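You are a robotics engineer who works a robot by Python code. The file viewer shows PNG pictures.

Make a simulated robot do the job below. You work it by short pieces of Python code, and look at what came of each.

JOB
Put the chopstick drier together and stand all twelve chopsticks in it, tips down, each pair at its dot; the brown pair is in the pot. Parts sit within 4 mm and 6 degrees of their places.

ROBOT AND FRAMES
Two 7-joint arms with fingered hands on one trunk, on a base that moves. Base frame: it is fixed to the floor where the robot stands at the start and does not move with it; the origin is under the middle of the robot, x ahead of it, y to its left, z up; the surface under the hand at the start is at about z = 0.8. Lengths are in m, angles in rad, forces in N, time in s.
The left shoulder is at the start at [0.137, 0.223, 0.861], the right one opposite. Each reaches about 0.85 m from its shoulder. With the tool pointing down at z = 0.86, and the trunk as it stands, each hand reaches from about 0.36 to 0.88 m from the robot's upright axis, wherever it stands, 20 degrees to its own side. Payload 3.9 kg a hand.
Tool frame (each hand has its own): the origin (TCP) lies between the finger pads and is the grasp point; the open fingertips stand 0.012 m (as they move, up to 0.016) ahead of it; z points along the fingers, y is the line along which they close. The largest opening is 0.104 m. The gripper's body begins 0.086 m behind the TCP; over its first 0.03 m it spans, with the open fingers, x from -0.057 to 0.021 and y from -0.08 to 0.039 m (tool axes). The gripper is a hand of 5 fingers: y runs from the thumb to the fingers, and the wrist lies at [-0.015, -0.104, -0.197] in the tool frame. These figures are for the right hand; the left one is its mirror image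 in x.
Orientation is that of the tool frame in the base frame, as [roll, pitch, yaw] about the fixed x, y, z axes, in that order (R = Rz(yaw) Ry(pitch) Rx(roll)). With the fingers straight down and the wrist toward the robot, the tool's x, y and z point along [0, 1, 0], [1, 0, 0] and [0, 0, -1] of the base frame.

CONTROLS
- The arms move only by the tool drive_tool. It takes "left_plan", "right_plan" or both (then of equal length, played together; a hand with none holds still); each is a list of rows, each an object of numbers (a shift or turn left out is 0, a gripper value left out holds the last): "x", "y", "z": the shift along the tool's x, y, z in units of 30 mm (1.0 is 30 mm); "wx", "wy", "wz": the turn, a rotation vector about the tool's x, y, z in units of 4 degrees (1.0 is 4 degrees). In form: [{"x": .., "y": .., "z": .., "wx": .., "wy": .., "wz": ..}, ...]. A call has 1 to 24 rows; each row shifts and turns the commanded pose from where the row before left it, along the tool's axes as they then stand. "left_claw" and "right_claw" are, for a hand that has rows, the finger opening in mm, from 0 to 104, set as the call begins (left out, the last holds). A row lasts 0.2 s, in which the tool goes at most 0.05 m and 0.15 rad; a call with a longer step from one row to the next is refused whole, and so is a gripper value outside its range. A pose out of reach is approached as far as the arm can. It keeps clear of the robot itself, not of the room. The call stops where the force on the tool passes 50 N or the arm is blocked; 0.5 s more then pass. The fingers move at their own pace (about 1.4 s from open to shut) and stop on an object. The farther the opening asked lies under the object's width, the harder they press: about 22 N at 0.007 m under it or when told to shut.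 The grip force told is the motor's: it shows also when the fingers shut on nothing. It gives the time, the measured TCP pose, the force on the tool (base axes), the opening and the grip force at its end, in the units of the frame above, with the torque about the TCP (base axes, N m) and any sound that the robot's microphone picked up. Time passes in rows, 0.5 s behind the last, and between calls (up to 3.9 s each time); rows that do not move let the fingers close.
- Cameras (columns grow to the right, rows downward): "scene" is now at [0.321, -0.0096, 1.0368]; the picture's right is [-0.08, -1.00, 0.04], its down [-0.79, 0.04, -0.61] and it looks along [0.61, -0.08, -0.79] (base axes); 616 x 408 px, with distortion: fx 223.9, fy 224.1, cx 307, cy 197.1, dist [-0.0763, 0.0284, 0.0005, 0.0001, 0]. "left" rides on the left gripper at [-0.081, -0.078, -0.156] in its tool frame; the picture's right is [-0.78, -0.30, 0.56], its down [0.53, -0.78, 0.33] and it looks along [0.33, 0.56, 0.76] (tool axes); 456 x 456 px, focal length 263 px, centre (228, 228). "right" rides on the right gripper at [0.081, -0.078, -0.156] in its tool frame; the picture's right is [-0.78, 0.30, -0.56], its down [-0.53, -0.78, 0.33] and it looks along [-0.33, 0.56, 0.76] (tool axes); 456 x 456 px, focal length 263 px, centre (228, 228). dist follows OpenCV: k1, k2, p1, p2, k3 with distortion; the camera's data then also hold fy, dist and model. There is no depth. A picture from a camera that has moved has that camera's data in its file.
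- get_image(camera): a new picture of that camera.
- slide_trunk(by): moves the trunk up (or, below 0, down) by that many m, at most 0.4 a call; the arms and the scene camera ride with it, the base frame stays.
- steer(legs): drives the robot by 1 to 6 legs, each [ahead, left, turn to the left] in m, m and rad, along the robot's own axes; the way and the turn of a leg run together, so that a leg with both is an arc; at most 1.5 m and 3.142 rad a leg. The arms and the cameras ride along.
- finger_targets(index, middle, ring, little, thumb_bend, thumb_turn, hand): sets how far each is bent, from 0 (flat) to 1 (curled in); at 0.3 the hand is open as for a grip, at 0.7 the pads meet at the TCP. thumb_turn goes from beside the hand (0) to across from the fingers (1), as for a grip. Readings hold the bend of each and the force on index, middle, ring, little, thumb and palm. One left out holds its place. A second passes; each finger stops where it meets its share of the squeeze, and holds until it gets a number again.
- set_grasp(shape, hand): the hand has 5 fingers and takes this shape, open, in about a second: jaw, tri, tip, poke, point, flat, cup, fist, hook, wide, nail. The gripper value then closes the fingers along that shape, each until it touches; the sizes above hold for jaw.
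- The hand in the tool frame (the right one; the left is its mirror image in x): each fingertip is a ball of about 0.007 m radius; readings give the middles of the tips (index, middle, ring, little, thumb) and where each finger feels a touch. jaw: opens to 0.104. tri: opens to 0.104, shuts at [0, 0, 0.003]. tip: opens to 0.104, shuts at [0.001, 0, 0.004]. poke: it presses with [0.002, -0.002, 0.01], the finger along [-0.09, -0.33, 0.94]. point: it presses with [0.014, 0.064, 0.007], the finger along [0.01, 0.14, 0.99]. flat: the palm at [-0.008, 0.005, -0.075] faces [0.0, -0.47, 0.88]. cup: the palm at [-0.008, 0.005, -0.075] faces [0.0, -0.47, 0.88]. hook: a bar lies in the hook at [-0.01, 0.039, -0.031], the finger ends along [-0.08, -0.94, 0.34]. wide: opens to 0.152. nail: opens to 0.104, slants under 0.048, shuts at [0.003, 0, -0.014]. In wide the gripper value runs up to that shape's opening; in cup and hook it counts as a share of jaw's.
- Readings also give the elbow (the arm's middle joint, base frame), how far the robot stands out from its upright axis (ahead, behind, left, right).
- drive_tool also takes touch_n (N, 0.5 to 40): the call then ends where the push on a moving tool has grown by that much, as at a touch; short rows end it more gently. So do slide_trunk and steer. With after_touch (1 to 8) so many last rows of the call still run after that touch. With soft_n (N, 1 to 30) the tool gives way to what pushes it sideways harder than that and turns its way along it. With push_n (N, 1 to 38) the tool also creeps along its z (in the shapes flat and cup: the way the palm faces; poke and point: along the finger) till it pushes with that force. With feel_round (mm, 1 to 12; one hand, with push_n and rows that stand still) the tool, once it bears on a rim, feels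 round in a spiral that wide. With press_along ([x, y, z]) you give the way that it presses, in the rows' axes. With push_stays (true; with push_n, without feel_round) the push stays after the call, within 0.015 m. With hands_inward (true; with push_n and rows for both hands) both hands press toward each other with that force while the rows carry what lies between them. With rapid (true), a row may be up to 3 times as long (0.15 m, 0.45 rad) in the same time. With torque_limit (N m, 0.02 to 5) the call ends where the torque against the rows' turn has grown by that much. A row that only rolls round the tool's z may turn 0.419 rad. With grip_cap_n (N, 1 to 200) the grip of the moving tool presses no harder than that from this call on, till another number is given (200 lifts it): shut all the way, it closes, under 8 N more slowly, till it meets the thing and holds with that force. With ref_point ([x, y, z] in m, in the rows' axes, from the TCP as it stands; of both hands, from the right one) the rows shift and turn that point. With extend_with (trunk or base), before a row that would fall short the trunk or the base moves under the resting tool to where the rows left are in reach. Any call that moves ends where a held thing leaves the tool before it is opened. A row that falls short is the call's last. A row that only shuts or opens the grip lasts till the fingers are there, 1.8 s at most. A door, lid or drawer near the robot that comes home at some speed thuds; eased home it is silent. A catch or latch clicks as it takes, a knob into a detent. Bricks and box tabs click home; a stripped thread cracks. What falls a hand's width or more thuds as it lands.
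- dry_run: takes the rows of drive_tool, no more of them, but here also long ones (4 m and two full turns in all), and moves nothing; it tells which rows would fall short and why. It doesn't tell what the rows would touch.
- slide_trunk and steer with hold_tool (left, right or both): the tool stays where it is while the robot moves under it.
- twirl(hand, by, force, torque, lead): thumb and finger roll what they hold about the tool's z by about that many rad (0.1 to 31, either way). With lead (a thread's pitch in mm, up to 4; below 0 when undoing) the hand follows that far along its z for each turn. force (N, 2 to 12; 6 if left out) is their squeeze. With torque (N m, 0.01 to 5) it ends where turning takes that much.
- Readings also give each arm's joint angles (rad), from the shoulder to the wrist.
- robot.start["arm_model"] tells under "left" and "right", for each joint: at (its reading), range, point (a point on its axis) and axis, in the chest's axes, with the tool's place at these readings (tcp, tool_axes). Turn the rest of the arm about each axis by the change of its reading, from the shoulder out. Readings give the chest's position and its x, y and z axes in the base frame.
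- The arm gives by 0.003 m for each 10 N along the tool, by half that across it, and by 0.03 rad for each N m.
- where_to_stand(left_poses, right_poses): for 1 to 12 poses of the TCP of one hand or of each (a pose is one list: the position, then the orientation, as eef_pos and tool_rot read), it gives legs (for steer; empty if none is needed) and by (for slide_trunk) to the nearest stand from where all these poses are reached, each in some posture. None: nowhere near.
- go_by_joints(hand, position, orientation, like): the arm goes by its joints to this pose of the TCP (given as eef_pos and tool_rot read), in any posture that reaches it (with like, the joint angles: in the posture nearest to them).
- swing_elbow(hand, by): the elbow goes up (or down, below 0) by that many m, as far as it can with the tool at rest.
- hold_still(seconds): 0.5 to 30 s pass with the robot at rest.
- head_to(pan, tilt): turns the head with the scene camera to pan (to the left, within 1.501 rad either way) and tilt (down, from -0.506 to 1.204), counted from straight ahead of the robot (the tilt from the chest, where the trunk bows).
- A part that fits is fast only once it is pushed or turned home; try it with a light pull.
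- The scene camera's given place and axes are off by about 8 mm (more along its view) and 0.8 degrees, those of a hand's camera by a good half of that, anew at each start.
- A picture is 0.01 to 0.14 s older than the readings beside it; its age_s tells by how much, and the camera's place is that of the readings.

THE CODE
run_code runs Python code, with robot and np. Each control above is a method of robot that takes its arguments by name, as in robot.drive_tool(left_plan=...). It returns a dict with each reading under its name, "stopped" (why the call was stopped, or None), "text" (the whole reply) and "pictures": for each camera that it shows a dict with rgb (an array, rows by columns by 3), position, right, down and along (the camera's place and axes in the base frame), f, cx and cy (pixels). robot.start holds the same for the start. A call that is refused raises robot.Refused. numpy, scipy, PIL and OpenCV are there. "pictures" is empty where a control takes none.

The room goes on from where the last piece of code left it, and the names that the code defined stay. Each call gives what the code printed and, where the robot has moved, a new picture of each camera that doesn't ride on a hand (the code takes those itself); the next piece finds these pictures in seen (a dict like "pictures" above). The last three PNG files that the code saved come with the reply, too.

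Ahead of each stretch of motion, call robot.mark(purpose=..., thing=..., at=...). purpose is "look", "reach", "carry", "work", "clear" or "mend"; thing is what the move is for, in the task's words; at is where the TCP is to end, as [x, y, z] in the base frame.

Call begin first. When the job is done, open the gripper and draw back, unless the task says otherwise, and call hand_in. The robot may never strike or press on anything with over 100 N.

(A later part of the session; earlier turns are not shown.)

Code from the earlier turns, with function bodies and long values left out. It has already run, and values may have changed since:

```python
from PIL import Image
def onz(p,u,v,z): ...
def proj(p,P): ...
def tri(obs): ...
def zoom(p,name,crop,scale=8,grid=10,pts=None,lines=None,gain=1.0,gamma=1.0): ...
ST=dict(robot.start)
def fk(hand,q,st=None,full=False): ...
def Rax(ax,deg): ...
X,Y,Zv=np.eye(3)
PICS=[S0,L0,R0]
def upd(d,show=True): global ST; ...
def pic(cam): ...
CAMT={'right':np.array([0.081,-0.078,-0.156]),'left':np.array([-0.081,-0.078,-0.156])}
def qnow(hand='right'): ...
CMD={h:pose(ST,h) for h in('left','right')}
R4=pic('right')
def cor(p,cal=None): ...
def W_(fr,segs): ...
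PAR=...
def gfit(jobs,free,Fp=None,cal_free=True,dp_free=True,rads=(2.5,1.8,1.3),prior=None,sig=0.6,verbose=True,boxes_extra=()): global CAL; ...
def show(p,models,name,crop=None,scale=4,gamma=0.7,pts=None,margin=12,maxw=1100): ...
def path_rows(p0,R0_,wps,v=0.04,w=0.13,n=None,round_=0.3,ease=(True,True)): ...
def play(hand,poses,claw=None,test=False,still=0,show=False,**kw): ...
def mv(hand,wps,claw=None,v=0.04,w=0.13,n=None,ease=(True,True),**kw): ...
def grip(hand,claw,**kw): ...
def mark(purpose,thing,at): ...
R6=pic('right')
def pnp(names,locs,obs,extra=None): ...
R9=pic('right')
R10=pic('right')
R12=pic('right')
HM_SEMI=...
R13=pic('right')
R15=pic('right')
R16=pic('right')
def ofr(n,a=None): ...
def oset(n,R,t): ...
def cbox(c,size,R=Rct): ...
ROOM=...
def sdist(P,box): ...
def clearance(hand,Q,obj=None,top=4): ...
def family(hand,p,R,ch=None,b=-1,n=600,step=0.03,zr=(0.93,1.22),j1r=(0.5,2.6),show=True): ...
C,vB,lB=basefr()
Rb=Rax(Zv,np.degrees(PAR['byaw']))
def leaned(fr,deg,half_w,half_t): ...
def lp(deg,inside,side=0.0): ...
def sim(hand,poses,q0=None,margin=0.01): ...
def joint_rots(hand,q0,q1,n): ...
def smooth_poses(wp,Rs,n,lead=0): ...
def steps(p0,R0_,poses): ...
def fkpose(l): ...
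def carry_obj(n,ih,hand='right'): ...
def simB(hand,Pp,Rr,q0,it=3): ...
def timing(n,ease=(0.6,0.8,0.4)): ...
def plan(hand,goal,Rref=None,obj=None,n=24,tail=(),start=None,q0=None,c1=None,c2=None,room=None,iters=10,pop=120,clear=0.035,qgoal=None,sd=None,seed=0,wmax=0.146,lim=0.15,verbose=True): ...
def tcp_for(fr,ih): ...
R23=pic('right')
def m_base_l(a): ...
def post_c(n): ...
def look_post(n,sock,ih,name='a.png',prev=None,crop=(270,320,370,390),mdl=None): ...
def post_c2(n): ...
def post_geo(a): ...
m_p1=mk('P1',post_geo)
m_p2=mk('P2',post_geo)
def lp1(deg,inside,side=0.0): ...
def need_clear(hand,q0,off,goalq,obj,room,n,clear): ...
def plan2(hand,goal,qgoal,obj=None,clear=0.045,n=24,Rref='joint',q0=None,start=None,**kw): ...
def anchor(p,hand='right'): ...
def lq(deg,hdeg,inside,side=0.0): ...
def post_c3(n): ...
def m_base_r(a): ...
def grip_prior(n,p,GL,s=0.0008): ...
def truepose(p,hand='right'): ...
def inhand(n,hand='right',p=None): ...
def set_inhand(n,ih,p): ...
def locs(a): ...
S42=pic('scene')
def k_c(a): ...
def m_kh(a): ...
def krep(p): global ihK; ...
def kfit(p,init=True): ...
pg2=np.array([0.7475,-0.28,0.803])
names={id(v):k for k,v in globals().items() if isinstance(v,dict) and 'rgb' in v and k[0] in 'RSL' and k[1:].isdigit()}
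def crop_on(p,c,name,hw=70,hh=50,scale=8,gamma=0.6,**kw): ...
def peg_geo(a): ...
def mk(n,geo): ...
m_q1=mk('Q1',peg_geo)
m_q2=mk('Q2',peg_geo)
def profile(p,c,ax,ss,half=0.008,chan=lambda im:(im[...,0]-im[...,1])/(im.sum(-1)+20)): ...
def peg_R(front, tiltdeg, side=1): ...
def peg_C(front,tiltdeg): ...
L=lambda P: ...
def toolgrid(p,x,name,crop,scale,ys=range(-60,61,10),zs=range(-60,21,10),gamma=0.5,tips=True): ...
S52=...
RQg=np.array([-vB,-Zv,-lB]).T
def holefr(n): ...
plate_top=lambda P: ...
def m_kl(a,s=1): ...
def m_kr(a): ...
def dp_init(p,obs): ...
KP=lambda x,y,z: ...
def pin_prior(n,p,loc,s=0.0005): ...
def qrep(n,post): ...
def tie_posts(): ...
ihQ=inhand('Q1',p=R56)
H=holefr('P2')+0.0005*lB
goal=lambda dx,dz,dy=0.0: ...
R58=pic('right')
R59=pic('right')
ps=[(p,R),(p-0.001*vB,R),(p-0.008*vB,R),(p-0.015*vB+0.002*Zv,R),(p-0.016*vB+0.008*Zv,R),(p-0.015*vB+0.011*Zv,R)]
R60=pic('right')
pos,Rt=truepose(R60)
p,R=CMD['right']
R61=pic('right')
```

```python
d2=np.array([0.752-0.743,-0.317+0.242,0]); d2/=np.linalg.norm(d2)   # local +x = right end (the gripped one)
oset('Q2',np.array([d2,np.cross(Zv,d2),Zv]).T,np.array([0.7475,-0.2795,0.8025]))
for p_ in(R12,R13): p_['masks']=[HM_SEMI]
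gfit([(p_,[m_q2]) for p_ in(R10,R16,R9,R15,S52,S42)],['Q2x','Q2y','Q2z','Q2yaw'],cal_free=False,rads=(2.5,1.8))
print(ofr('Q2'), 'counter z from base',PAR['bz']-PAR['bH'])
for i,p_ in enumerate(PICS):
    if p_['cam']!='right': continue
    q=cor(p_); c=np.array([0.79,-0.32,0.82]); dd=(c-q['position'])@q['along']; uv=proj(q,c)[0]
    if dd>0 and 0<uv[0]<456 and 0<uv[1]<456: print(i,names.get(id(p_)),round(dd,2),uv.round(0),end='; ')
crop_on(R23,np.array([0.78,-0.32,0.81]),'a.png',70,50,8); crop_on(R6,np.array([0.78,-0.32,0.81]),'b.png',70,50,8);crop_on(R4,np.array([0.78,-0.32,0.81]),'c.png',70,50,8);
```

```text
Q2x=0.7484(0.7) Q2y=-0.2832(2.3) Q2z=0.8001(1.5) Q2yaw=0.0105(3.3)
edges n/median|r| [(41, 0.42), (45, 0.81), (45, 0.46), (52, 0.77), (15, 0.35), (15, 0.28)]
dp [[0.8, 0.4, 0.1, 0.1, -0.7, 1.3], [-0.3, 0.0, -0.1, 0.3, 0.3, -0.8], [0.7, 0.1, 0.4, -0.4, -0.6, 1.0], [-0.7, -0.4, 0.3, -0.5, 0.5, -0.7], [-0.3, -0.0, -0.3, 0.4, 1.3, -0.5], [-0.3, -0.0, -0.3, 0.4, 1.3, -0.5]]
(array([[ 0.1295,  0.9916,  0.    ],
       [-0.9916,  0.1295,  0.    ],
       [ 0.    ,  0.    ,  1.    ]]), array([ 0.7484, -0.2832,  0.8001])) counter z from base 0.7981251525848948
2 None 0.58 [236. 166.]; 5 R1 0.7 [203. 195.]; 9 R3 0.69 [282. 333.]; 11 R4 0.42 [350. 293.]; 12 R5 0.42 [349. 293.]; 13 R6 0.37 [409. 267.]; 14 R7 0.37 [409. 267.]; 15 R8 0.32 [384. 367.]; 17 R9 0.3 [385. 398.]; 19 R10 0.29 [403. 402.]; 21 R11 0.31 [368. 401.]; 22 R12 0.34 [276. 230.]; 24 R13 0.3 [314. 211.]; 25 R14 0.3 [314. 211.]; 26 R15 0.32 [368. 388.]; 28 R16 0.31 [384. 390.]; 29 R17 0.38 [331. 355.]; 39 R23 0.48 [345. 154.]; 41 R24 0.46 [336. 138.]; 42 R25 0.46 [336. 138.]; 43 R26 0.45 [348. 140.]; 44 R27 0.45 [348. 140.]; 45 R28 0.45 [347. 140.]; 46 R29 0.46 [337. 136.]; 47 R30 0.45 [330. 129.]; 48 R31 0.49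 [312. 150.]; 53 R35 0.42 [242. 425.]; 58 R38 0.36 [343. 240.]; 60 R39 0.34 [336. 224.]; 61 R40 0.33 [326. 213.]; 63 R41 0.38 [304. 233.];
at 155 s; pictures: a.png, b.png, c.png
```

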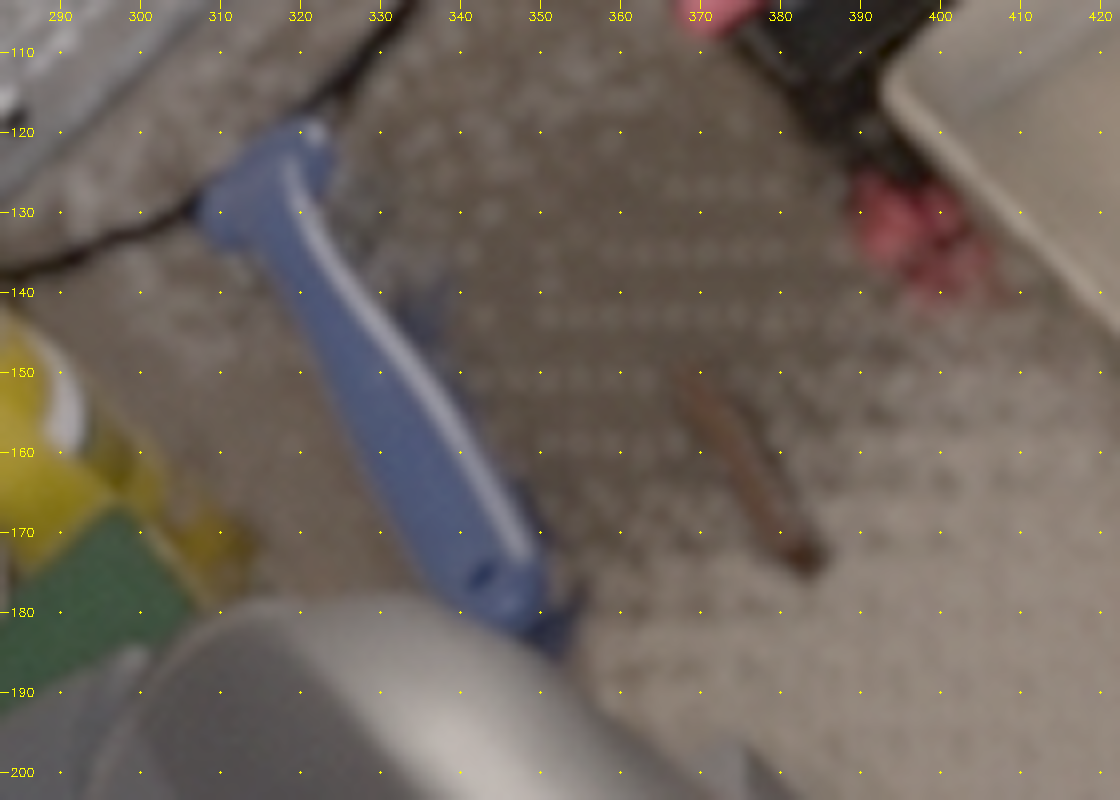

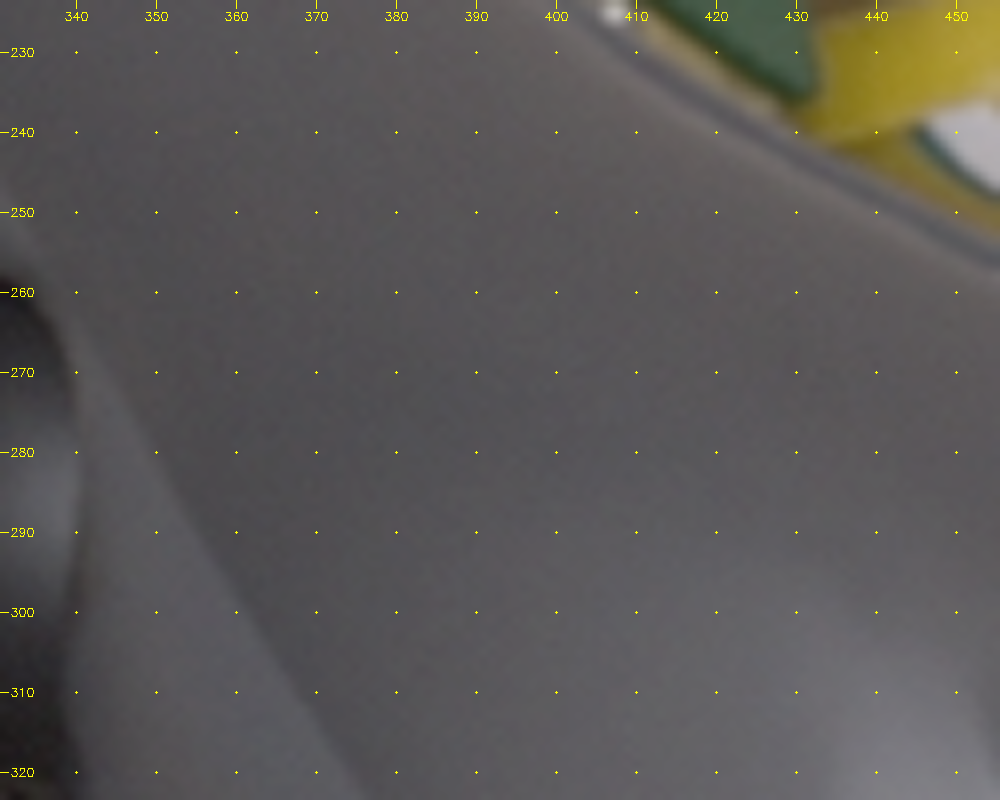

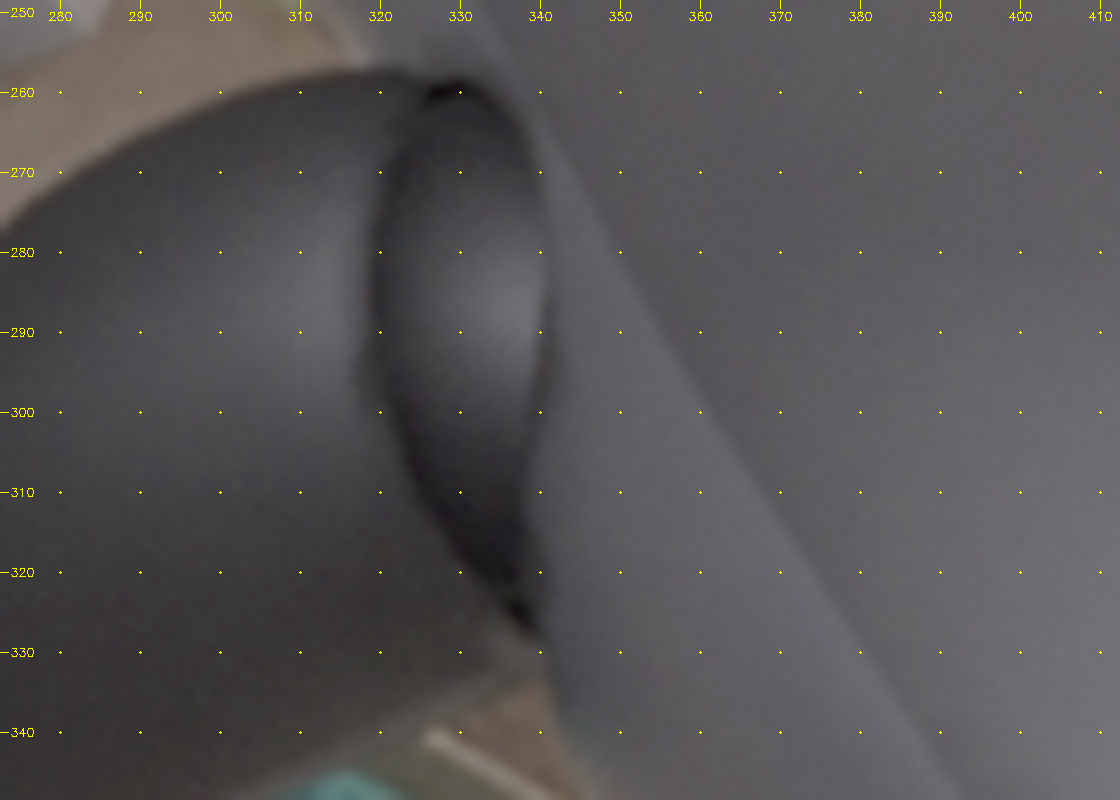

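```python
f2=ofr('Q2'); L2=lambda P:(f2[0].T@(P-f2[1])*1e3).round(0)
a=tri([(cor(R23),343,175.5),(cor(S52),283,168)]); b=tri([(cor(R23),315,126),(cor(S52),323,152.5)]); c=tri([(cor(R23),370,107),(cor(S52),316,168)]); e=tri([(cor(R23),393,114),(cor(S52),310,179)])
for n_,x in(('brush hole',a),('brush head',b),('cooker corner',c),('tray corner',e)): print(n_,x[0].round(3),L2(x[0]),np.round(x[1],1).tolist())
for u,v in((350,176),(345,161),(338,149),(331,140)):
    print('brush near edge',L2(onz(cor(R23),u,v,0.815)),L2(onz(cor(R23),u,v,0.825)))
print('peg ends',L2(tri([(cor(R23),368.5,150),(cor(S52),297,176.3),(cor(R13),288,232)])[0]),L2(tri([(cor(R23),382,171),(cor(S52),280.5,181.3),(cor(R13),241,197),(cor(R12),209,221)])[0]))
for t in(20,30):
    R2=peg_R(-f2[0][:,0],t); print(t); family('right',f2[1]+0.028*f2[0][:,0],R2,step=0.04,zr=(0.98,1.15))
```

```text
brush hole [ 0.802 -0.274  0.814] [-2. 54. 13.] [[-0.1, -0.1], [-0.0, 0.1]]
brush head [ 0.842 -0.476  0.834] [203.  68.  34.] [[0.5, 0.3], [0.1, -0.3]]
cooker corner [ 0.723 -0.369  0.844] [ 82. -36.  44.] [[-0.5, -0.3], [-0.1, 0.2]]
tray corner [ 0.699 -0.335  0.822] [ 45. -56.  22.] [[1.5, 0.8], [0.2, -0.7]]
brush near edge [-19.  43.  15.] [-33.  40.  25.]
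brush near edge [31. 42. 15.] [14. 39. 25.]
brush near edge [83. 46. 15.] [65. 43. 25.]
brush near edge [134.  53.  15.] [114.  49.  25.]
peg ends [28.  2.  3.] [-42.   1.   2.]
20
       [ 1.    1.21 -0.6   0.8   1.7  -1.05 -0.25] [ 0.36 -0.35  0.98]
       [ 1.4   1.29 -1.34  0.8   2.1  -0.89 -0.32] [ 0.36 -0.36  1.02]
       [ 1.96  1.25 -2.31  0.8   2.65 -0.77 -0.49] [ 0.37 -0.35  1.07]
30
       [ 1.11  1.15 -0.65  0.56  1.88 -1.14 -0.4 ] [ 0.38 -0.34  0.98]
       [ 1.51  1.22 -1.63  0.56  2.55 -1.   -0.52] [ 0.38 -0.34  1.02]
at 155 s; pictures: none, as the robot has not moved
```

```python
PAR['Q2z']=0.8015; PAR['Q2x']-=0.003*d2[0]; PAR['Q2y']-=0.003*d2[1]
f2=ofr('Q2'); ax2=f2[0][:,0]
ROOM['pegL']=(Rb,H.copy(),np.array([0.037,0.003,0.003]))
ROOM['brush']=(f2[0],f2[1]+f2[0]@np.array([0.11,0.06,0.012]),np.array([0.125,0.018,0.016]))
ROOM['sponge']=cbox((0.87,-0.31,0.815),(0.07,0.1,0.035))
ROOM['counter2']=cbox((0.80,-0.3,0.70),(0.25,0.6,0.2))
Rq2=Rax(ax2,2.5)@peg_R(-ax2,20); print(Rq2.round(3))
gp2=f2[1]+(PAR['qL']/2-0.007)*ax2+0.003*Zv
pQ2=gp2-Rq2@np.array([0.0005,0.0,0.0036]); preQ2=pQ2-0.04*Rq2[:,2]
anchor(R61); p0,R0=CMD['right']
back=[(p0-dx*vB,R0) for dx in(0.005,0.016)]
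Q,_=sim('right',[(p-(p0-fk('right',qnow('right'))[0]),R) for p,R in back])
room=dict(ROOM); room['counter']=cbox((0.5,0.03,0.41),(0.42,3.0,0.83))
ps=plan2('right',(preQ2,Rq2),[1.6,1.29,-1.5,0.85,2.15,-0.95,-0.3],clear=0.035,n=22,q0=Q[-1],start=back[-1],c1=np.array([-0.1,-0.03,0.0]),c2=np.array([-0.04,0.02,0.08]),tail=[(pQ2-0.02*Rq2[:,2],Rq2),(pQ2,Rq2)],iters=16,room=room)
print(plan.last[4][::3].round(2))
t=play('right',back+ps,test=True)
```

```text
[[-0.137  0.991 -0.004]
 [ 0.93   0.129  0.344]
 [ 0.342  0.044 -0.939]]
cost 0.74 {'err': 0.0, 'margin': 0.44, 'dp': 0.031, 'dw': 0.126, 'dq': 0.183, 'length': 0.403, 'turn': 2.338, 'clear': 0.004} q end [ 1.57  1.34 -1.61  0.85  2.25 -0.82 -0.36] x [-0.09 -0.2  -0.08 -0.02  0.1   0.06  0.16 -0.07  0.15 -0.  ]
   tcp [[0.75, 0.02, 0.98], [0.72, -0.08, 0.94], [0.71, -0.15, 0.92], [0.72, -0.21, 0.9], [0.74, -0.27, 0.88], [0.75, -0.32, 0.85]] elbow z [1.08 1.06 1.05 1.05 1.05 1.05 1.05 1.05] [(0.006, 'counter', 'hand0', 21), (0.01, 'cooker', 'hand2', 21), (0.022, 'pegL', 'hand0', 0)]
[[ 1.95  1.11 -1.78  1.32  2.26 -0.86  2.39]
 [ 1.83  1.29 -1.7   1.33  2.38 -0.93  1.86]
 [ 1.77  1.35 -1.67  1.2   2.42 -1.07  1.4 ]
 [ 1.76  1.34 -1.65  1.04  2.36 -1.18  1.03]
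 [ 1.77  1.32 -1.64  0.93  2.25 -1.2   0.7 ]
 [ 1.77  1.32 -1.64  0.87  2.14 -1.14  0.38]
 [ 1.73  1.34 -1.62  0.85  2.11 -1.01  0.01]
 [ 1.66  1.35 -1.59  0.82  2.17 -0.92 -0.34]]
24 rows: every row is in reach
at 155 s; pictures: scene
```

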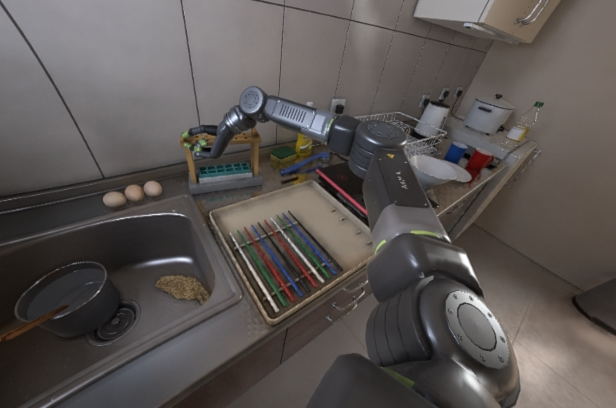

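```python
mark('clear','first peg',back[-1][0])
mark('reach','second peg',pQ2)
play('right',back+ps)
R62=pic('right'); S62=pic('scene'); print(ST['right_fingertips'])
show(R62,[m_q2],'a.png',(100,170,360,400),4,gamma=0.6)
Image.fromarray(R62['rgb']).resize((912,912),Image.BICUBIC).save('b.png')
```

```text
t 160.2 stopped None pos [ 0.7497 -0.3283  0.8461] err [-0.0024 -0.0027  0.0008] rot err [ 0.001  0.002 -0.008] F [0.1, 0.3, -0.2] T [-0.01, 0.04, -0.03] open 0.0126 grip 0.0
   q [1.684, 1.367, -1.621, 0.853, 2.159, -0.902, -0.309] elbow [0.3457, -0.3751, 1.0474] ff [0.0, 0.0, 0.1, 0.0, 0.0, 0.0]
   >> right joints allow a turn about the tool's z of: [1.745, -0.349]
[[-0.0001, 0.0133, 0.0037], [-0.0092, -0.0036, -0.047], [-0.025, -0.0065, -0.0545], [-0.0374, -0.008, -0.0619], [0.0001, -0.0142, 0.0027]]
at 160 s; pictures: scene, a.png, b.png
```

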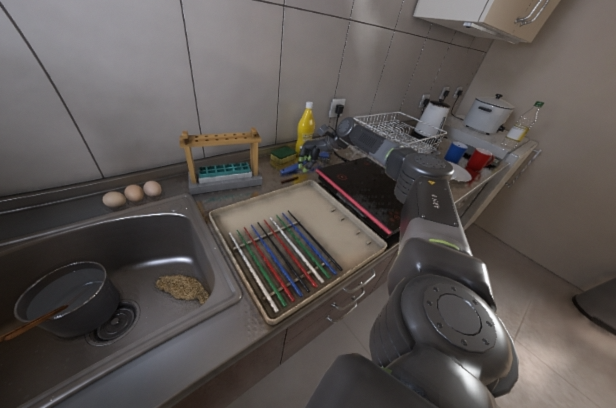

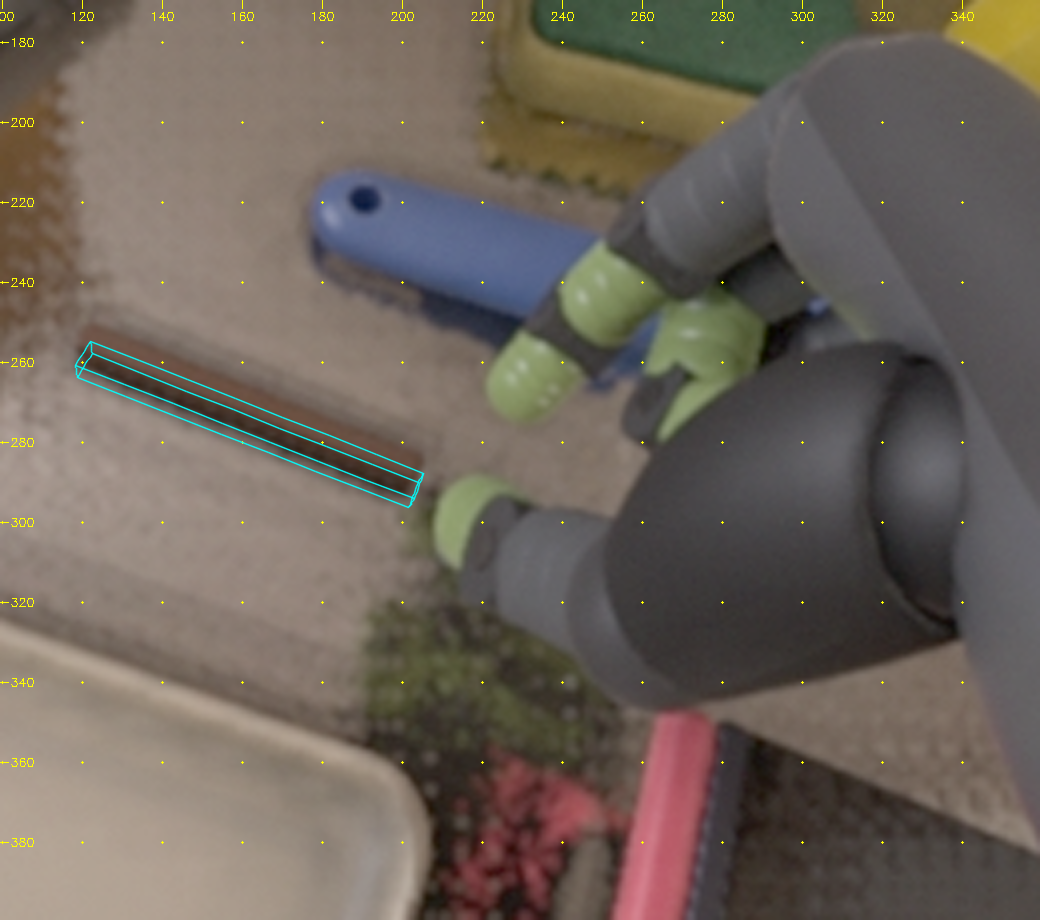

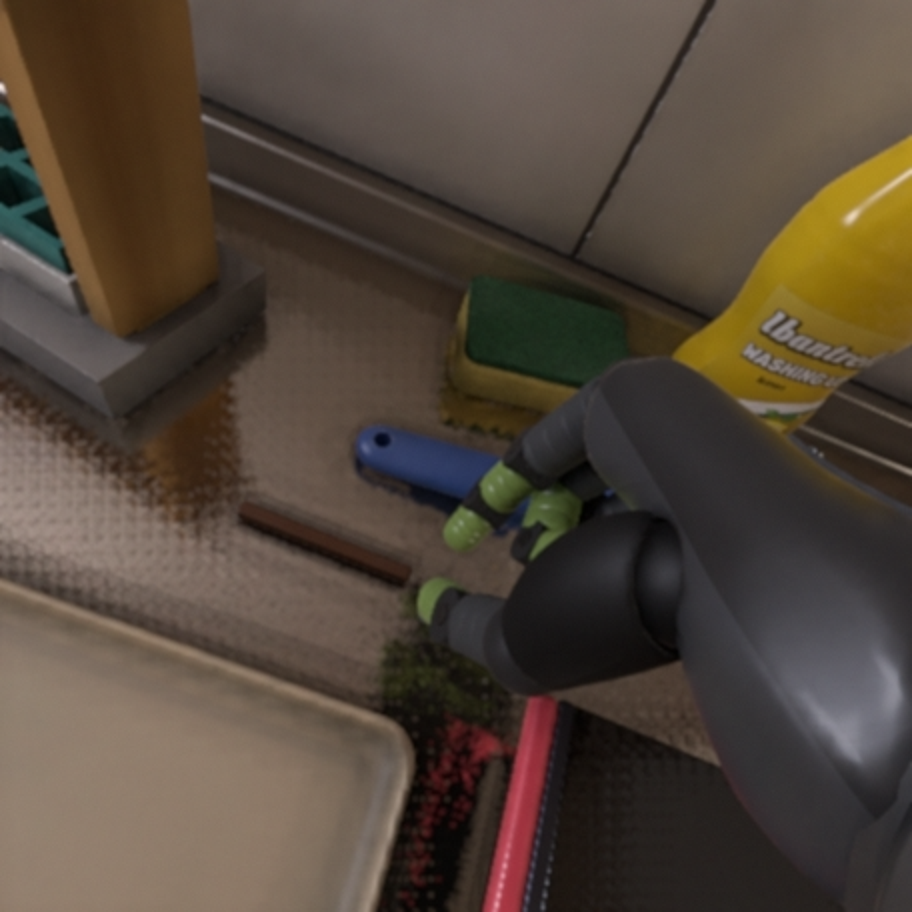

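```python
gfit([(R62,[m_base_r,m_p1])],[],cal_free=False,rads=(3,2,1.3))
def q_c(n):
    def f(a):
        L=a['qL']/2; return W_(ofr(n,a),[(-L,0.003,0.003),(L,0.003,0.003),(-L,-0.003,0.003),(L,-0.003,0.003)])
    return f
zoom(cor(R62),'b.png',(110,240,220,305),10,grid=10,gamma=0.55)
pnp(['Q2x','Q2y','Q2yaw'],q_c('Q2'),[(0,(R62,121.8,250.5)),(1,(R62,205.8,283))])
show(R62,[m_q2],'a.png',(110,240,220,305),10,gamma=0.55);
```

```text
edges n/median|r| [(89, 0.4)]
dp [[-0.0, 1.0, -1.8, -0.3, 1.6, 3.3]]
{'Q2x': 0.7502, 'Q2y': -0.2773, 'Q2yaw': 0.0237} res [ 0.2  0.1 -0.2 -0.1]
at 160 s; pictures: b.png, a.png
```

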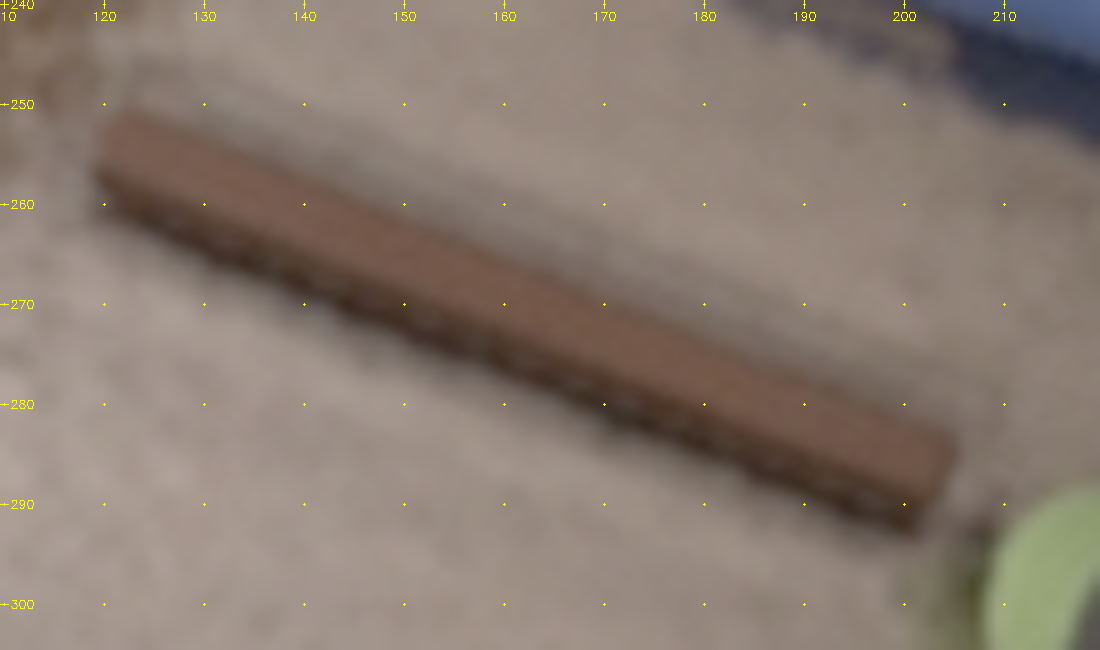

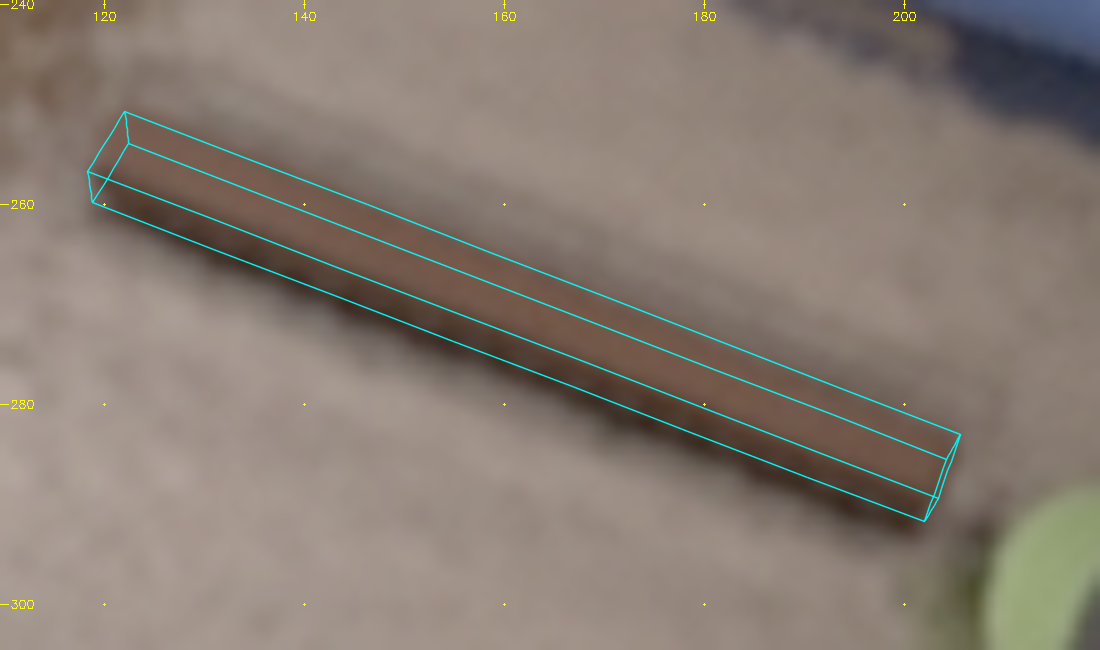

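```python
anchor(R62); f2=ofr('Q2'); ax2=f2[0][:,0]
Rq2=Rax(ax2,2.5)@peg_R(-ax2,20)
gp2=f2[1]+(PAR['qL']/2-0.0075)*ax2+0.003*Zv
pQ2=gp2-Rq2@np.array([0.0003,-0.0005,0.0034])
w1=pQ2+0.012*Zv
ps=path_rows(*CMD['right'],[(w1,Rq2)],n=4,ease=(True,False))+[(pQ2+dz*Zv,Rq2) for dz in(0.008,0.005,0.003,0.0015,0.0,-0.0015,-0.003)]
d=play('right',ps,touch_n=1.8)
R63=pic('right'); print(ST['right_fingertips'],ST['right_touch'])
R63['dp']=R62['dp'].copy()
gfit([(R63,[m_base_r,m_p1,m_q2])],[],cal_free=False,rads=(2.5,1.8,1.3))
pos,R=truepose(R63)
for i in(0,4): print('tip',i,(f2[0].T@(pos+R@np.array(ST['right_fingertips'][i])-f2[1])*1e3).round(1))
show(R63,[m_q2],'a.png',(110,210,300,350),6,gamma=0.6);
```

```text
t 162.8 stopped stopped in row 8 (right hand): the force on the tool changed by as much as was asked; the commanded pose now lies on the row's line, as far along as the tool got pos [ 0.7561 -0.309   0.8124] err [ 0.0011 -0.001   0.0078] rot err [-0.005  0.003 -0.006] F [-0.1, 0.4, 0.6] T [-0.07, 0.04, 0.02] open 0.0129 grip 0.1
   q [1.59, 1.33, -1.611, 0.857, 2.217, -0.827, -0.34] elbow [0.3569, -0.3646, 1.0371] ff [0.0, 0.0, 0.1, 0.0, 0.4, 0.1]
   >> right joints allow a turn about the tool's z of: [1.745, -0.349]
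   >> stopped in row 8 (right hand): the force on the tool changed by as much as was asked; the commanded pose now lies on the row's line, as far along as the tool got
[[0.0012, 0.0129, 0.0036], [-0.0092, -0.0036, -0.047], [-0.025, -0.0065, -0.0545], [-0.0374, -0.008, -0.0619], [0.0001, -0.0142, 0.0027]] [None, None, None, None, [-0.0059, -0.0155, 0.0114]]

edges n/median|r| [(136, 0.29)]
dp [[-0.5, -0.3, -0.7, -0.9, 1.4, 2.7]]
tip 0 [29.3 13.7  8.9]
tip 4 [ 30.6 -13.4   8.3]
at 163 s; pictures: scene, a.png
```

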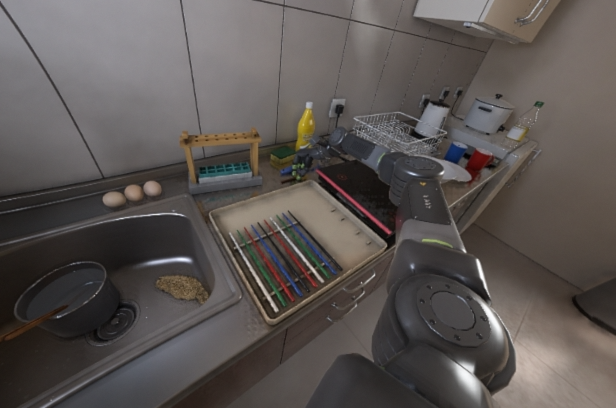

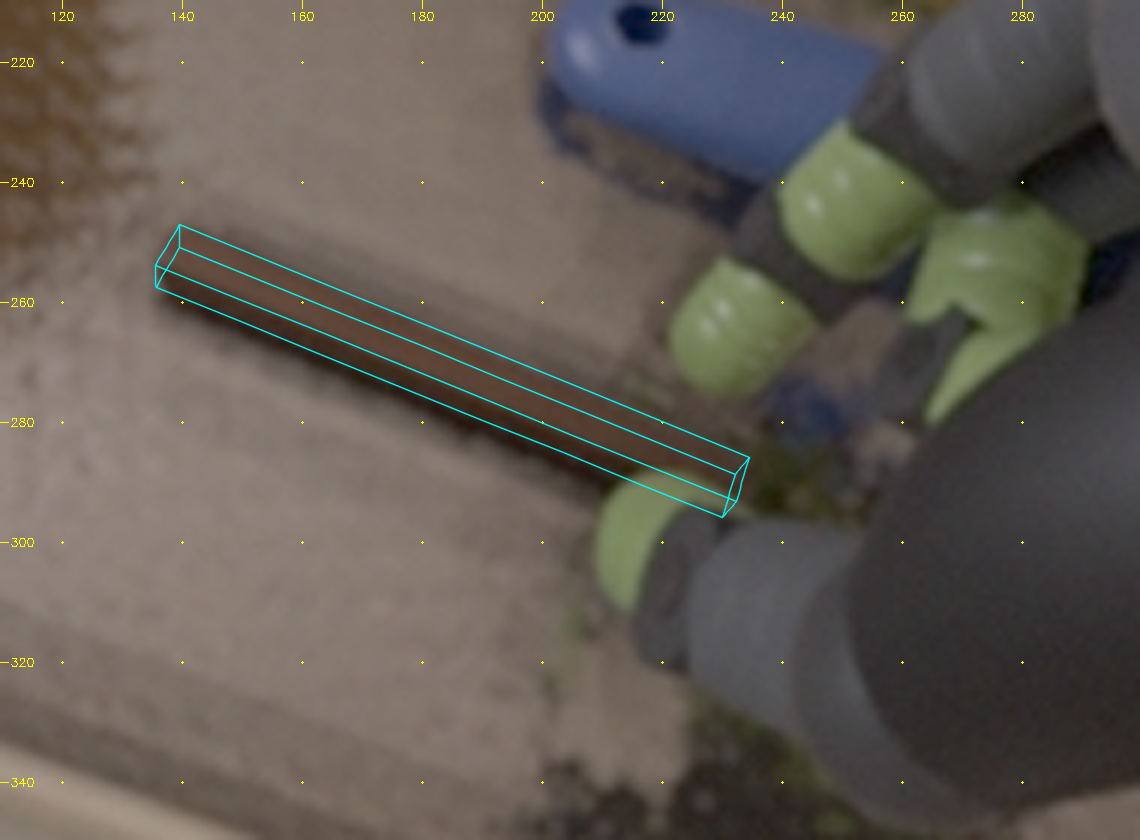

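```python
anchor(R63)
PAR['Q2z']=0.8022; f2=ofr('Q2')
Rq2=peg_R(-ax2,15)
up=f2[1]+(PAR['qL']/2-0.008)*ax2+0.003*Zv-0.046*Rq2[:,2]
mark('mend','second peg',up)
mv('right',[(up,Rq2)],v=0.02)
d=robot.set_grasp(shape='nail',hand='right'); upd(d,False); print(ST['right_fingertips'],ST['right_bend'],ST['right_finger forces'])
grip('right',16)
R64=pic('right'); S64=pic('scene')
toolgrid(R64,2,'a.png',(190,180,350,350),6,ys=range(-40,61,10))
show(R64,[m_q2],'b.png',(100,170,360,400),4,gamma=0.6);
```

```text
t 164.1 stopped None pos [ 0.7556 -0.3195  0.8499] err [-0.0005 -0.0016  0.0003] rot err [ 0.003 -0.007  0.005] F [0.3, 0.9, 0.0] T [-0.01, 0.01, 0.0] open 0.013 grip 0.1
   q [1.719, 1.332, -1.609, 0.869, 2.005, -0.935, -0.241] elbow [0.3546, -0.365, 1.0501] ff [0.1, 0.1, 0.0, 0.1, 0.1, 0.0]
   >> right joints allow a turn about the tool's z of: [1.745, -0.349]
[[0.0009, 0.0569, 0.0029], [-0.0092, -0.0036, -0.047], [-0.025, -0.0065, -0.0545], [-0.0374, -0.008, -0.0619], [0.0001, -0.0578, 0.0023]] [0.31, 0.93, 0.95, 0.96, 0.34, 0.99] [0.0, 0.1, 0.0, 0.0, 0.2, 0.0]
t 167.6 stopped None pos [ 0.7555 -0.3193  0.85  ] err [-0.0006 -0.0014  0.0004] rot err [ 0.003 -0.007  0.005] F [0.3, -0.4, -0.1] T [-0.02, 0.02, -0.02] open 0.0161 grip 0.1
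   q [1.719, 1.332, -1.611, 0.871, 2.005, -0.935, -0.241] elbow [0.3585, -0.3647, 1.0515] ff [0.0, 0.0, 0.0, 0.1, 0.0, 0.2]
   >> right joints allow a turn about the tool's z of: [1.745, -0.349]
   tips [[0.0036, 0.0144, -0.0139], [-0.0092, -0.0036, -0.047], [-0.025, -0.0065, -0.0545], [-0.0361, -0.0084, -0.0618], [0.0022, -0.0156, -0.0151]]
at 168 s; pictures: scene, a.png, b.png
```

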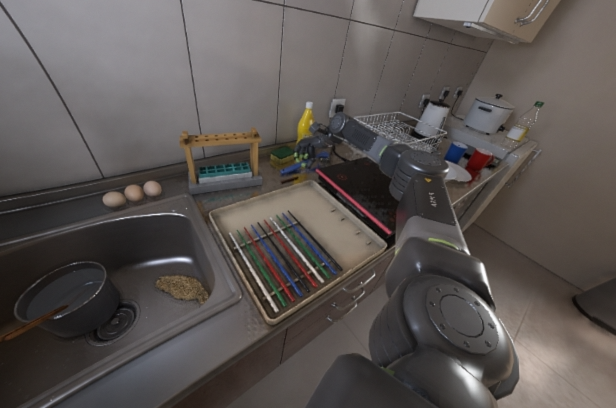

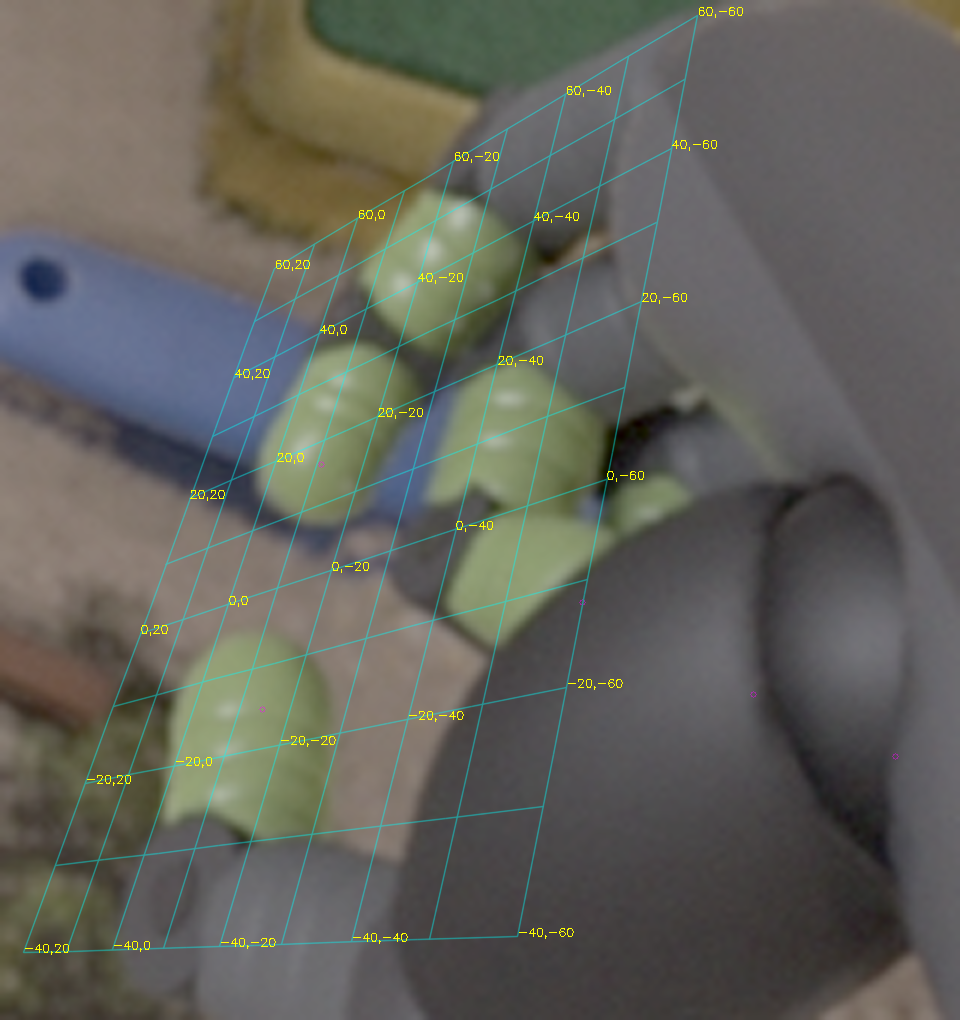

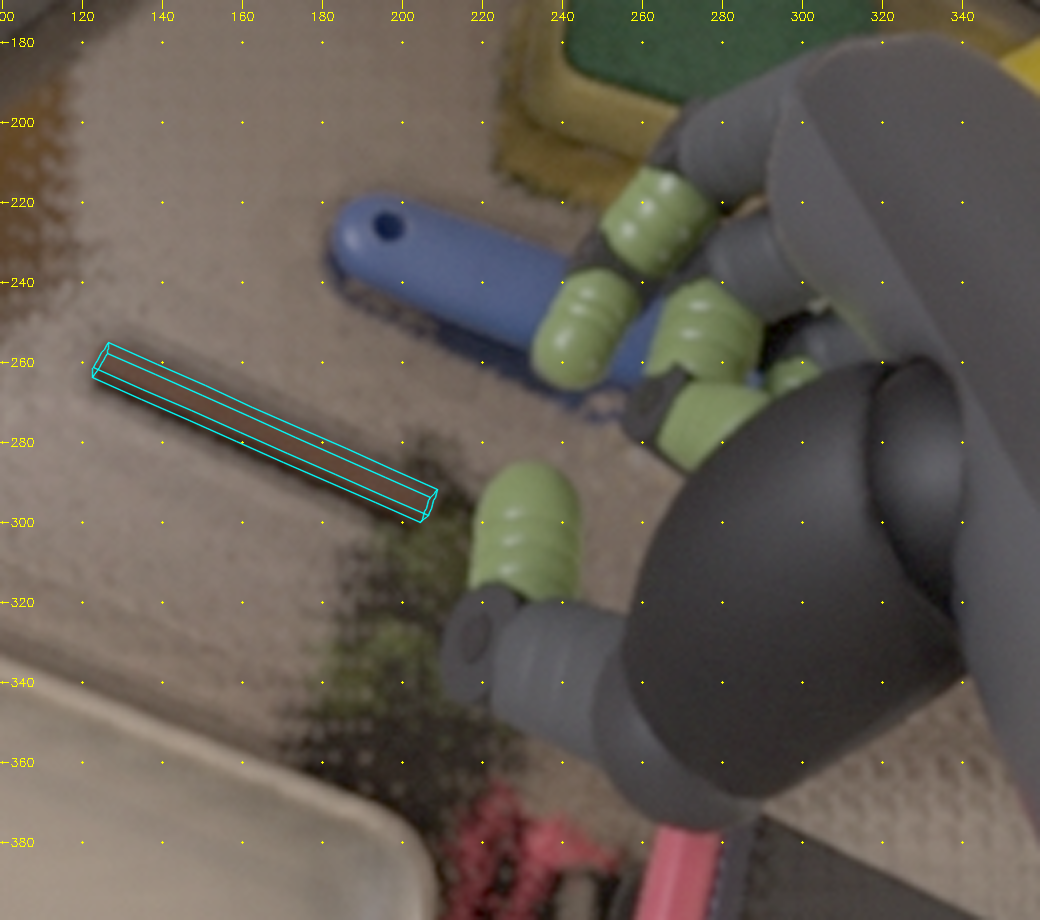

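```python
R64['dp']=R62['dp'].copy()
gfit([(R64,[m_base_r,m_p1,m_q2])],[],cal_free=False,rads=(2.5,1.8,1.3))
f2=ofr('Q2')
print('hole',L2(tri([(cor(R62),190.5,219),(cor(R63),216.5,213.5),(cor(R64),196.5,226),(cor(R23),343,175.5)])[0]))
for u,v in((181.5,232),(185,238),(192,241.5),(205,246),(220,251),(232,255),(184,223),(192,218.5)):
    print((u,v),L2(onz(cor(R64),u,v,0.810)))
print('rim',[L2(onz(cor(R64),u,v,0.824)) for u,v in((110,339),(150,356),(190,373),(205,388))])
def nailpose(xg,yaw,t,dy=0.0,dz=0.0):
    fr_=Rax(Zv,yaw)@(-ax2); R=peg_R(fr_,t); g=f2[1]+xg*ax2-0.003*Zv+dz*Zv   # point on the counter under the peg
    return g-R@np.array([0.003,dy,-0.0075]),R
for xg,yaw in((0.029,0),(0.012,18),(0.004,22),(0.004,18)):
    p,R=nailpose(xg,yaw,15,0.001,0.0015)
    print(xg,yaw,'PIP',L2(p+R@np.array([0.006,0.046,-0.029])),'mid PIP',L2(p+R@np.array([-0.009,0.025,-0.036])),'mid MCP',L2(p+R@np.array([-0.009,0.04,-0.07])),'little PIP',L2(p+R@np.array([-0.042,0.022,-0.04])),'thumb IP',L2(p+R@np.array([0.002,-0.037,-0.014])),'thumb MCP',L2(p+R@np.array([0.0,-0.045,-0.048])))
    family('right',p,R,step=0.05,zr=(1.0,1.08))
```

```text
edges n/median|r| [(158, 0.36)]
dp [[0.4, -0.3, -0.8, -2.0, 0.1, 3.2]]
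hole [ 4. 52. 11.]
(181.5, 232) [-6. 41.  8.]
(185, 238) [-0. 37.  8.]
(192, 241.5) [ 6. 37.  8.]
(205, 246) [19. 39.  8.]
(220, 251) [33. 41.  8.]
(232, 255) [45. 42.  8.]
(184, 223) [-7. 51.  8.]
(192, 218.5) [-3. 59.  8.]
rim [array([-14., -59.,  22.]), array([ 13., -59.,  22.]), array([ 42., -59.,  22.]), array([ 54., -64.,  22.])]
0.029 0 PIP [32. 45. 20.] mid PIP [48. 24. 23.] mid MCP [57. 39. 56.] little PIP [81. 21. 18.] thumb IP [ 32. -38.   5.] thumb MCP [ 42. -46.  37.]
       [ 1.18  1.27 -1.    0.87  1.81 -0.91 -0.22] [ 0.36 -0.36  1.  ]
       [ 1.83  1.28 -2.05  0.87  2.32 -0.74 -0.35] [ 0.37 -0.36  1.05]
0.012 18 PIP [ 1. 44. 20.] mid PIP [23. 29. 23.] mid MCP [26. 46. 56.] little PIP [55. 36. 18.] thumb IP [ 26. -35.   5.] thumb MCP [ 39. -40.  37.]
       [ 1.34  1.12 -1.04  0.56  1.95 -1.15 -0.69] [ 0.39 -0.32  1.  ]
       [ 1.81  1.11 -2.25  0.56  2.81 -1.   -0.88] [ 0.4  -0.32  1.05]
0.004 22 PIP [-10.  43.  20.] mid PIP [13. 29. 23.] mid MCP [15. 47. 56.] little PIP [44. 39. 18.] thumb IP [ 21. -34.   5.] thumb MCP [ 34. -38.  37.]
       [ 1.37  1.08 -1.05  0.5   1.95 -1.21 -0.78] [ 0.4  -0.31  1.  ]
0.004 18 PIP [-7. 44. 20.] mid PIP [15. 29. 23.] mid MCP [18. 46. 56.] little PIP [47. 36. 18.] thumb IP [ 18. -35.   5.] thumb MCP [ 31. -40.  37.]
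       [ 1.33  1.15 -1.08  0.62  1.98 -1.12 -0.66] [ 0.39 -0.33  1.  ]
       [ 1.81  1.13 -2.17  0.62  2.71 -0.97 -0.83] [ 0.4  -0.32  1.05]
at 168 s; pictures: none, as the robot has not moved
```

```python
anchor(R64)
pN,RN=nailpose(0.0,12,15,0.0015,0.0015)
print('PIP',L2(pN+RN@np.array([0.006,0.046,-0.029])),'little PIP',L2(pN+RN@np.array([-0.042,0.022,-0.04])),'cam',(pN+RN@CAMT['right']).round(3))
ps=path_rows(*CMD['right'],[(pN+0.025*Zv,RN),(pN+0.011*Zv,RN)],n=7,ease=(True,False))+[(pN+dz*Zv,RN) for dz in(0.007,0.004,0.002,0.0005,-0.001,-0.0025,-0.004)]
Q,er=sim('right',[(p-(CMD['right'][0]-fk('right',qnow('right'))[0]),R) for p,R in ps]); print(Q[-1],er.max(),clearance('right',Q,top=6))
t=play('right',ps,test=True)
if 'every' in t:
    mark('reach','second peg',pN)
    d=play('right',ps,touch_n=2.0)
    R65=pic('right'); print(ST['right_fingertips'],ST['right_touch'])
    R65['dp']=R64['dp'].copy()
    gfit([(R65,[m_base_r,m_p1,m_q2])],[],cal_free=False,rads=(2.5,1.8,1.3))
    pos,R=truepose(R65)
    for i in(0,4): print('tip',i,(f2[0].T@(pos+R@np.array(ST['right_fingertips'][i])-f2[1])*1e3).round(1))
    show(R65,[m_q2],'a.png',(150,190,340,350),6,gamma=0.6);
```

```text
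PIP [-7. 44. 20.] little PIP [46. 31. 18.] cam [ 0.663 -0.27   0.964]
[ 1.5504  1.2535 -1.5882  0.8175  2.2081 -0.9069 -0.5183] 1.1995447339559267e-13 [(-0.05, 'counter', 'hand0', 13), (-0.025, 'counter2', 'hand0', 13), (-0.01, 'brush', 'hand3', 10), (0.023, 'cooker', 'hand6', 13), (0.024, 'sponge', 'hand4', 13), (0.029, 'rimR', 'hand5', 13)]
14 rows: every row is in reach
t 172.1 stopped stopped in row 14 (right hand): the force on the tool changed by as much as was asked; the commanded pose now lies on the row's line, as far along as the tool got pos [ 0.7488 -0.2772  0.7939] err [-0.0003  0.0015  0.0052] rot err [ 0.005  0.004 -0.003] F [0.6, 0.0, 0.3] T [-0.01, 0.01, -0.01] open 0.016 grip 0.0
   q [1.539, 1.253, -1.548, 0.813, 2.183, -0.925, -0.504] elbow [0.3747, -0.3493, 1.0314] ff [0.0, 0.1, 0.0, 0.1, 0.2, 0.0]
   >> right joints allow a turn about the tool's z of: [1.92, -0.349]
   >> stopped in row 14 (right hand): the force on the tool changed by as much as was asked; the commanded pose now lies on the row's line, as far along as the tool got
[[0.0029, 0.0158, -0.013], [-0.0092, -0.0036, -0.047], [-0.025, -0.0065, -0.0545], [-0.0361, -0.0084, -0.0618], [0.0019, -0.0159, -0.0153]] [None, None, None, None, [-0.0009, -0.0092, -0.0072]]

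edges n/median|r| [(128, 0.25)]
dp [[-0.5, -1.1, -1.0, -0.8, 1.2, 2.4]]
tip 0 [-2.  14.3  4.5]
tip 4 [  6.2 -16.4   6.6]
at 172 s; pictures: scene, a.png
```

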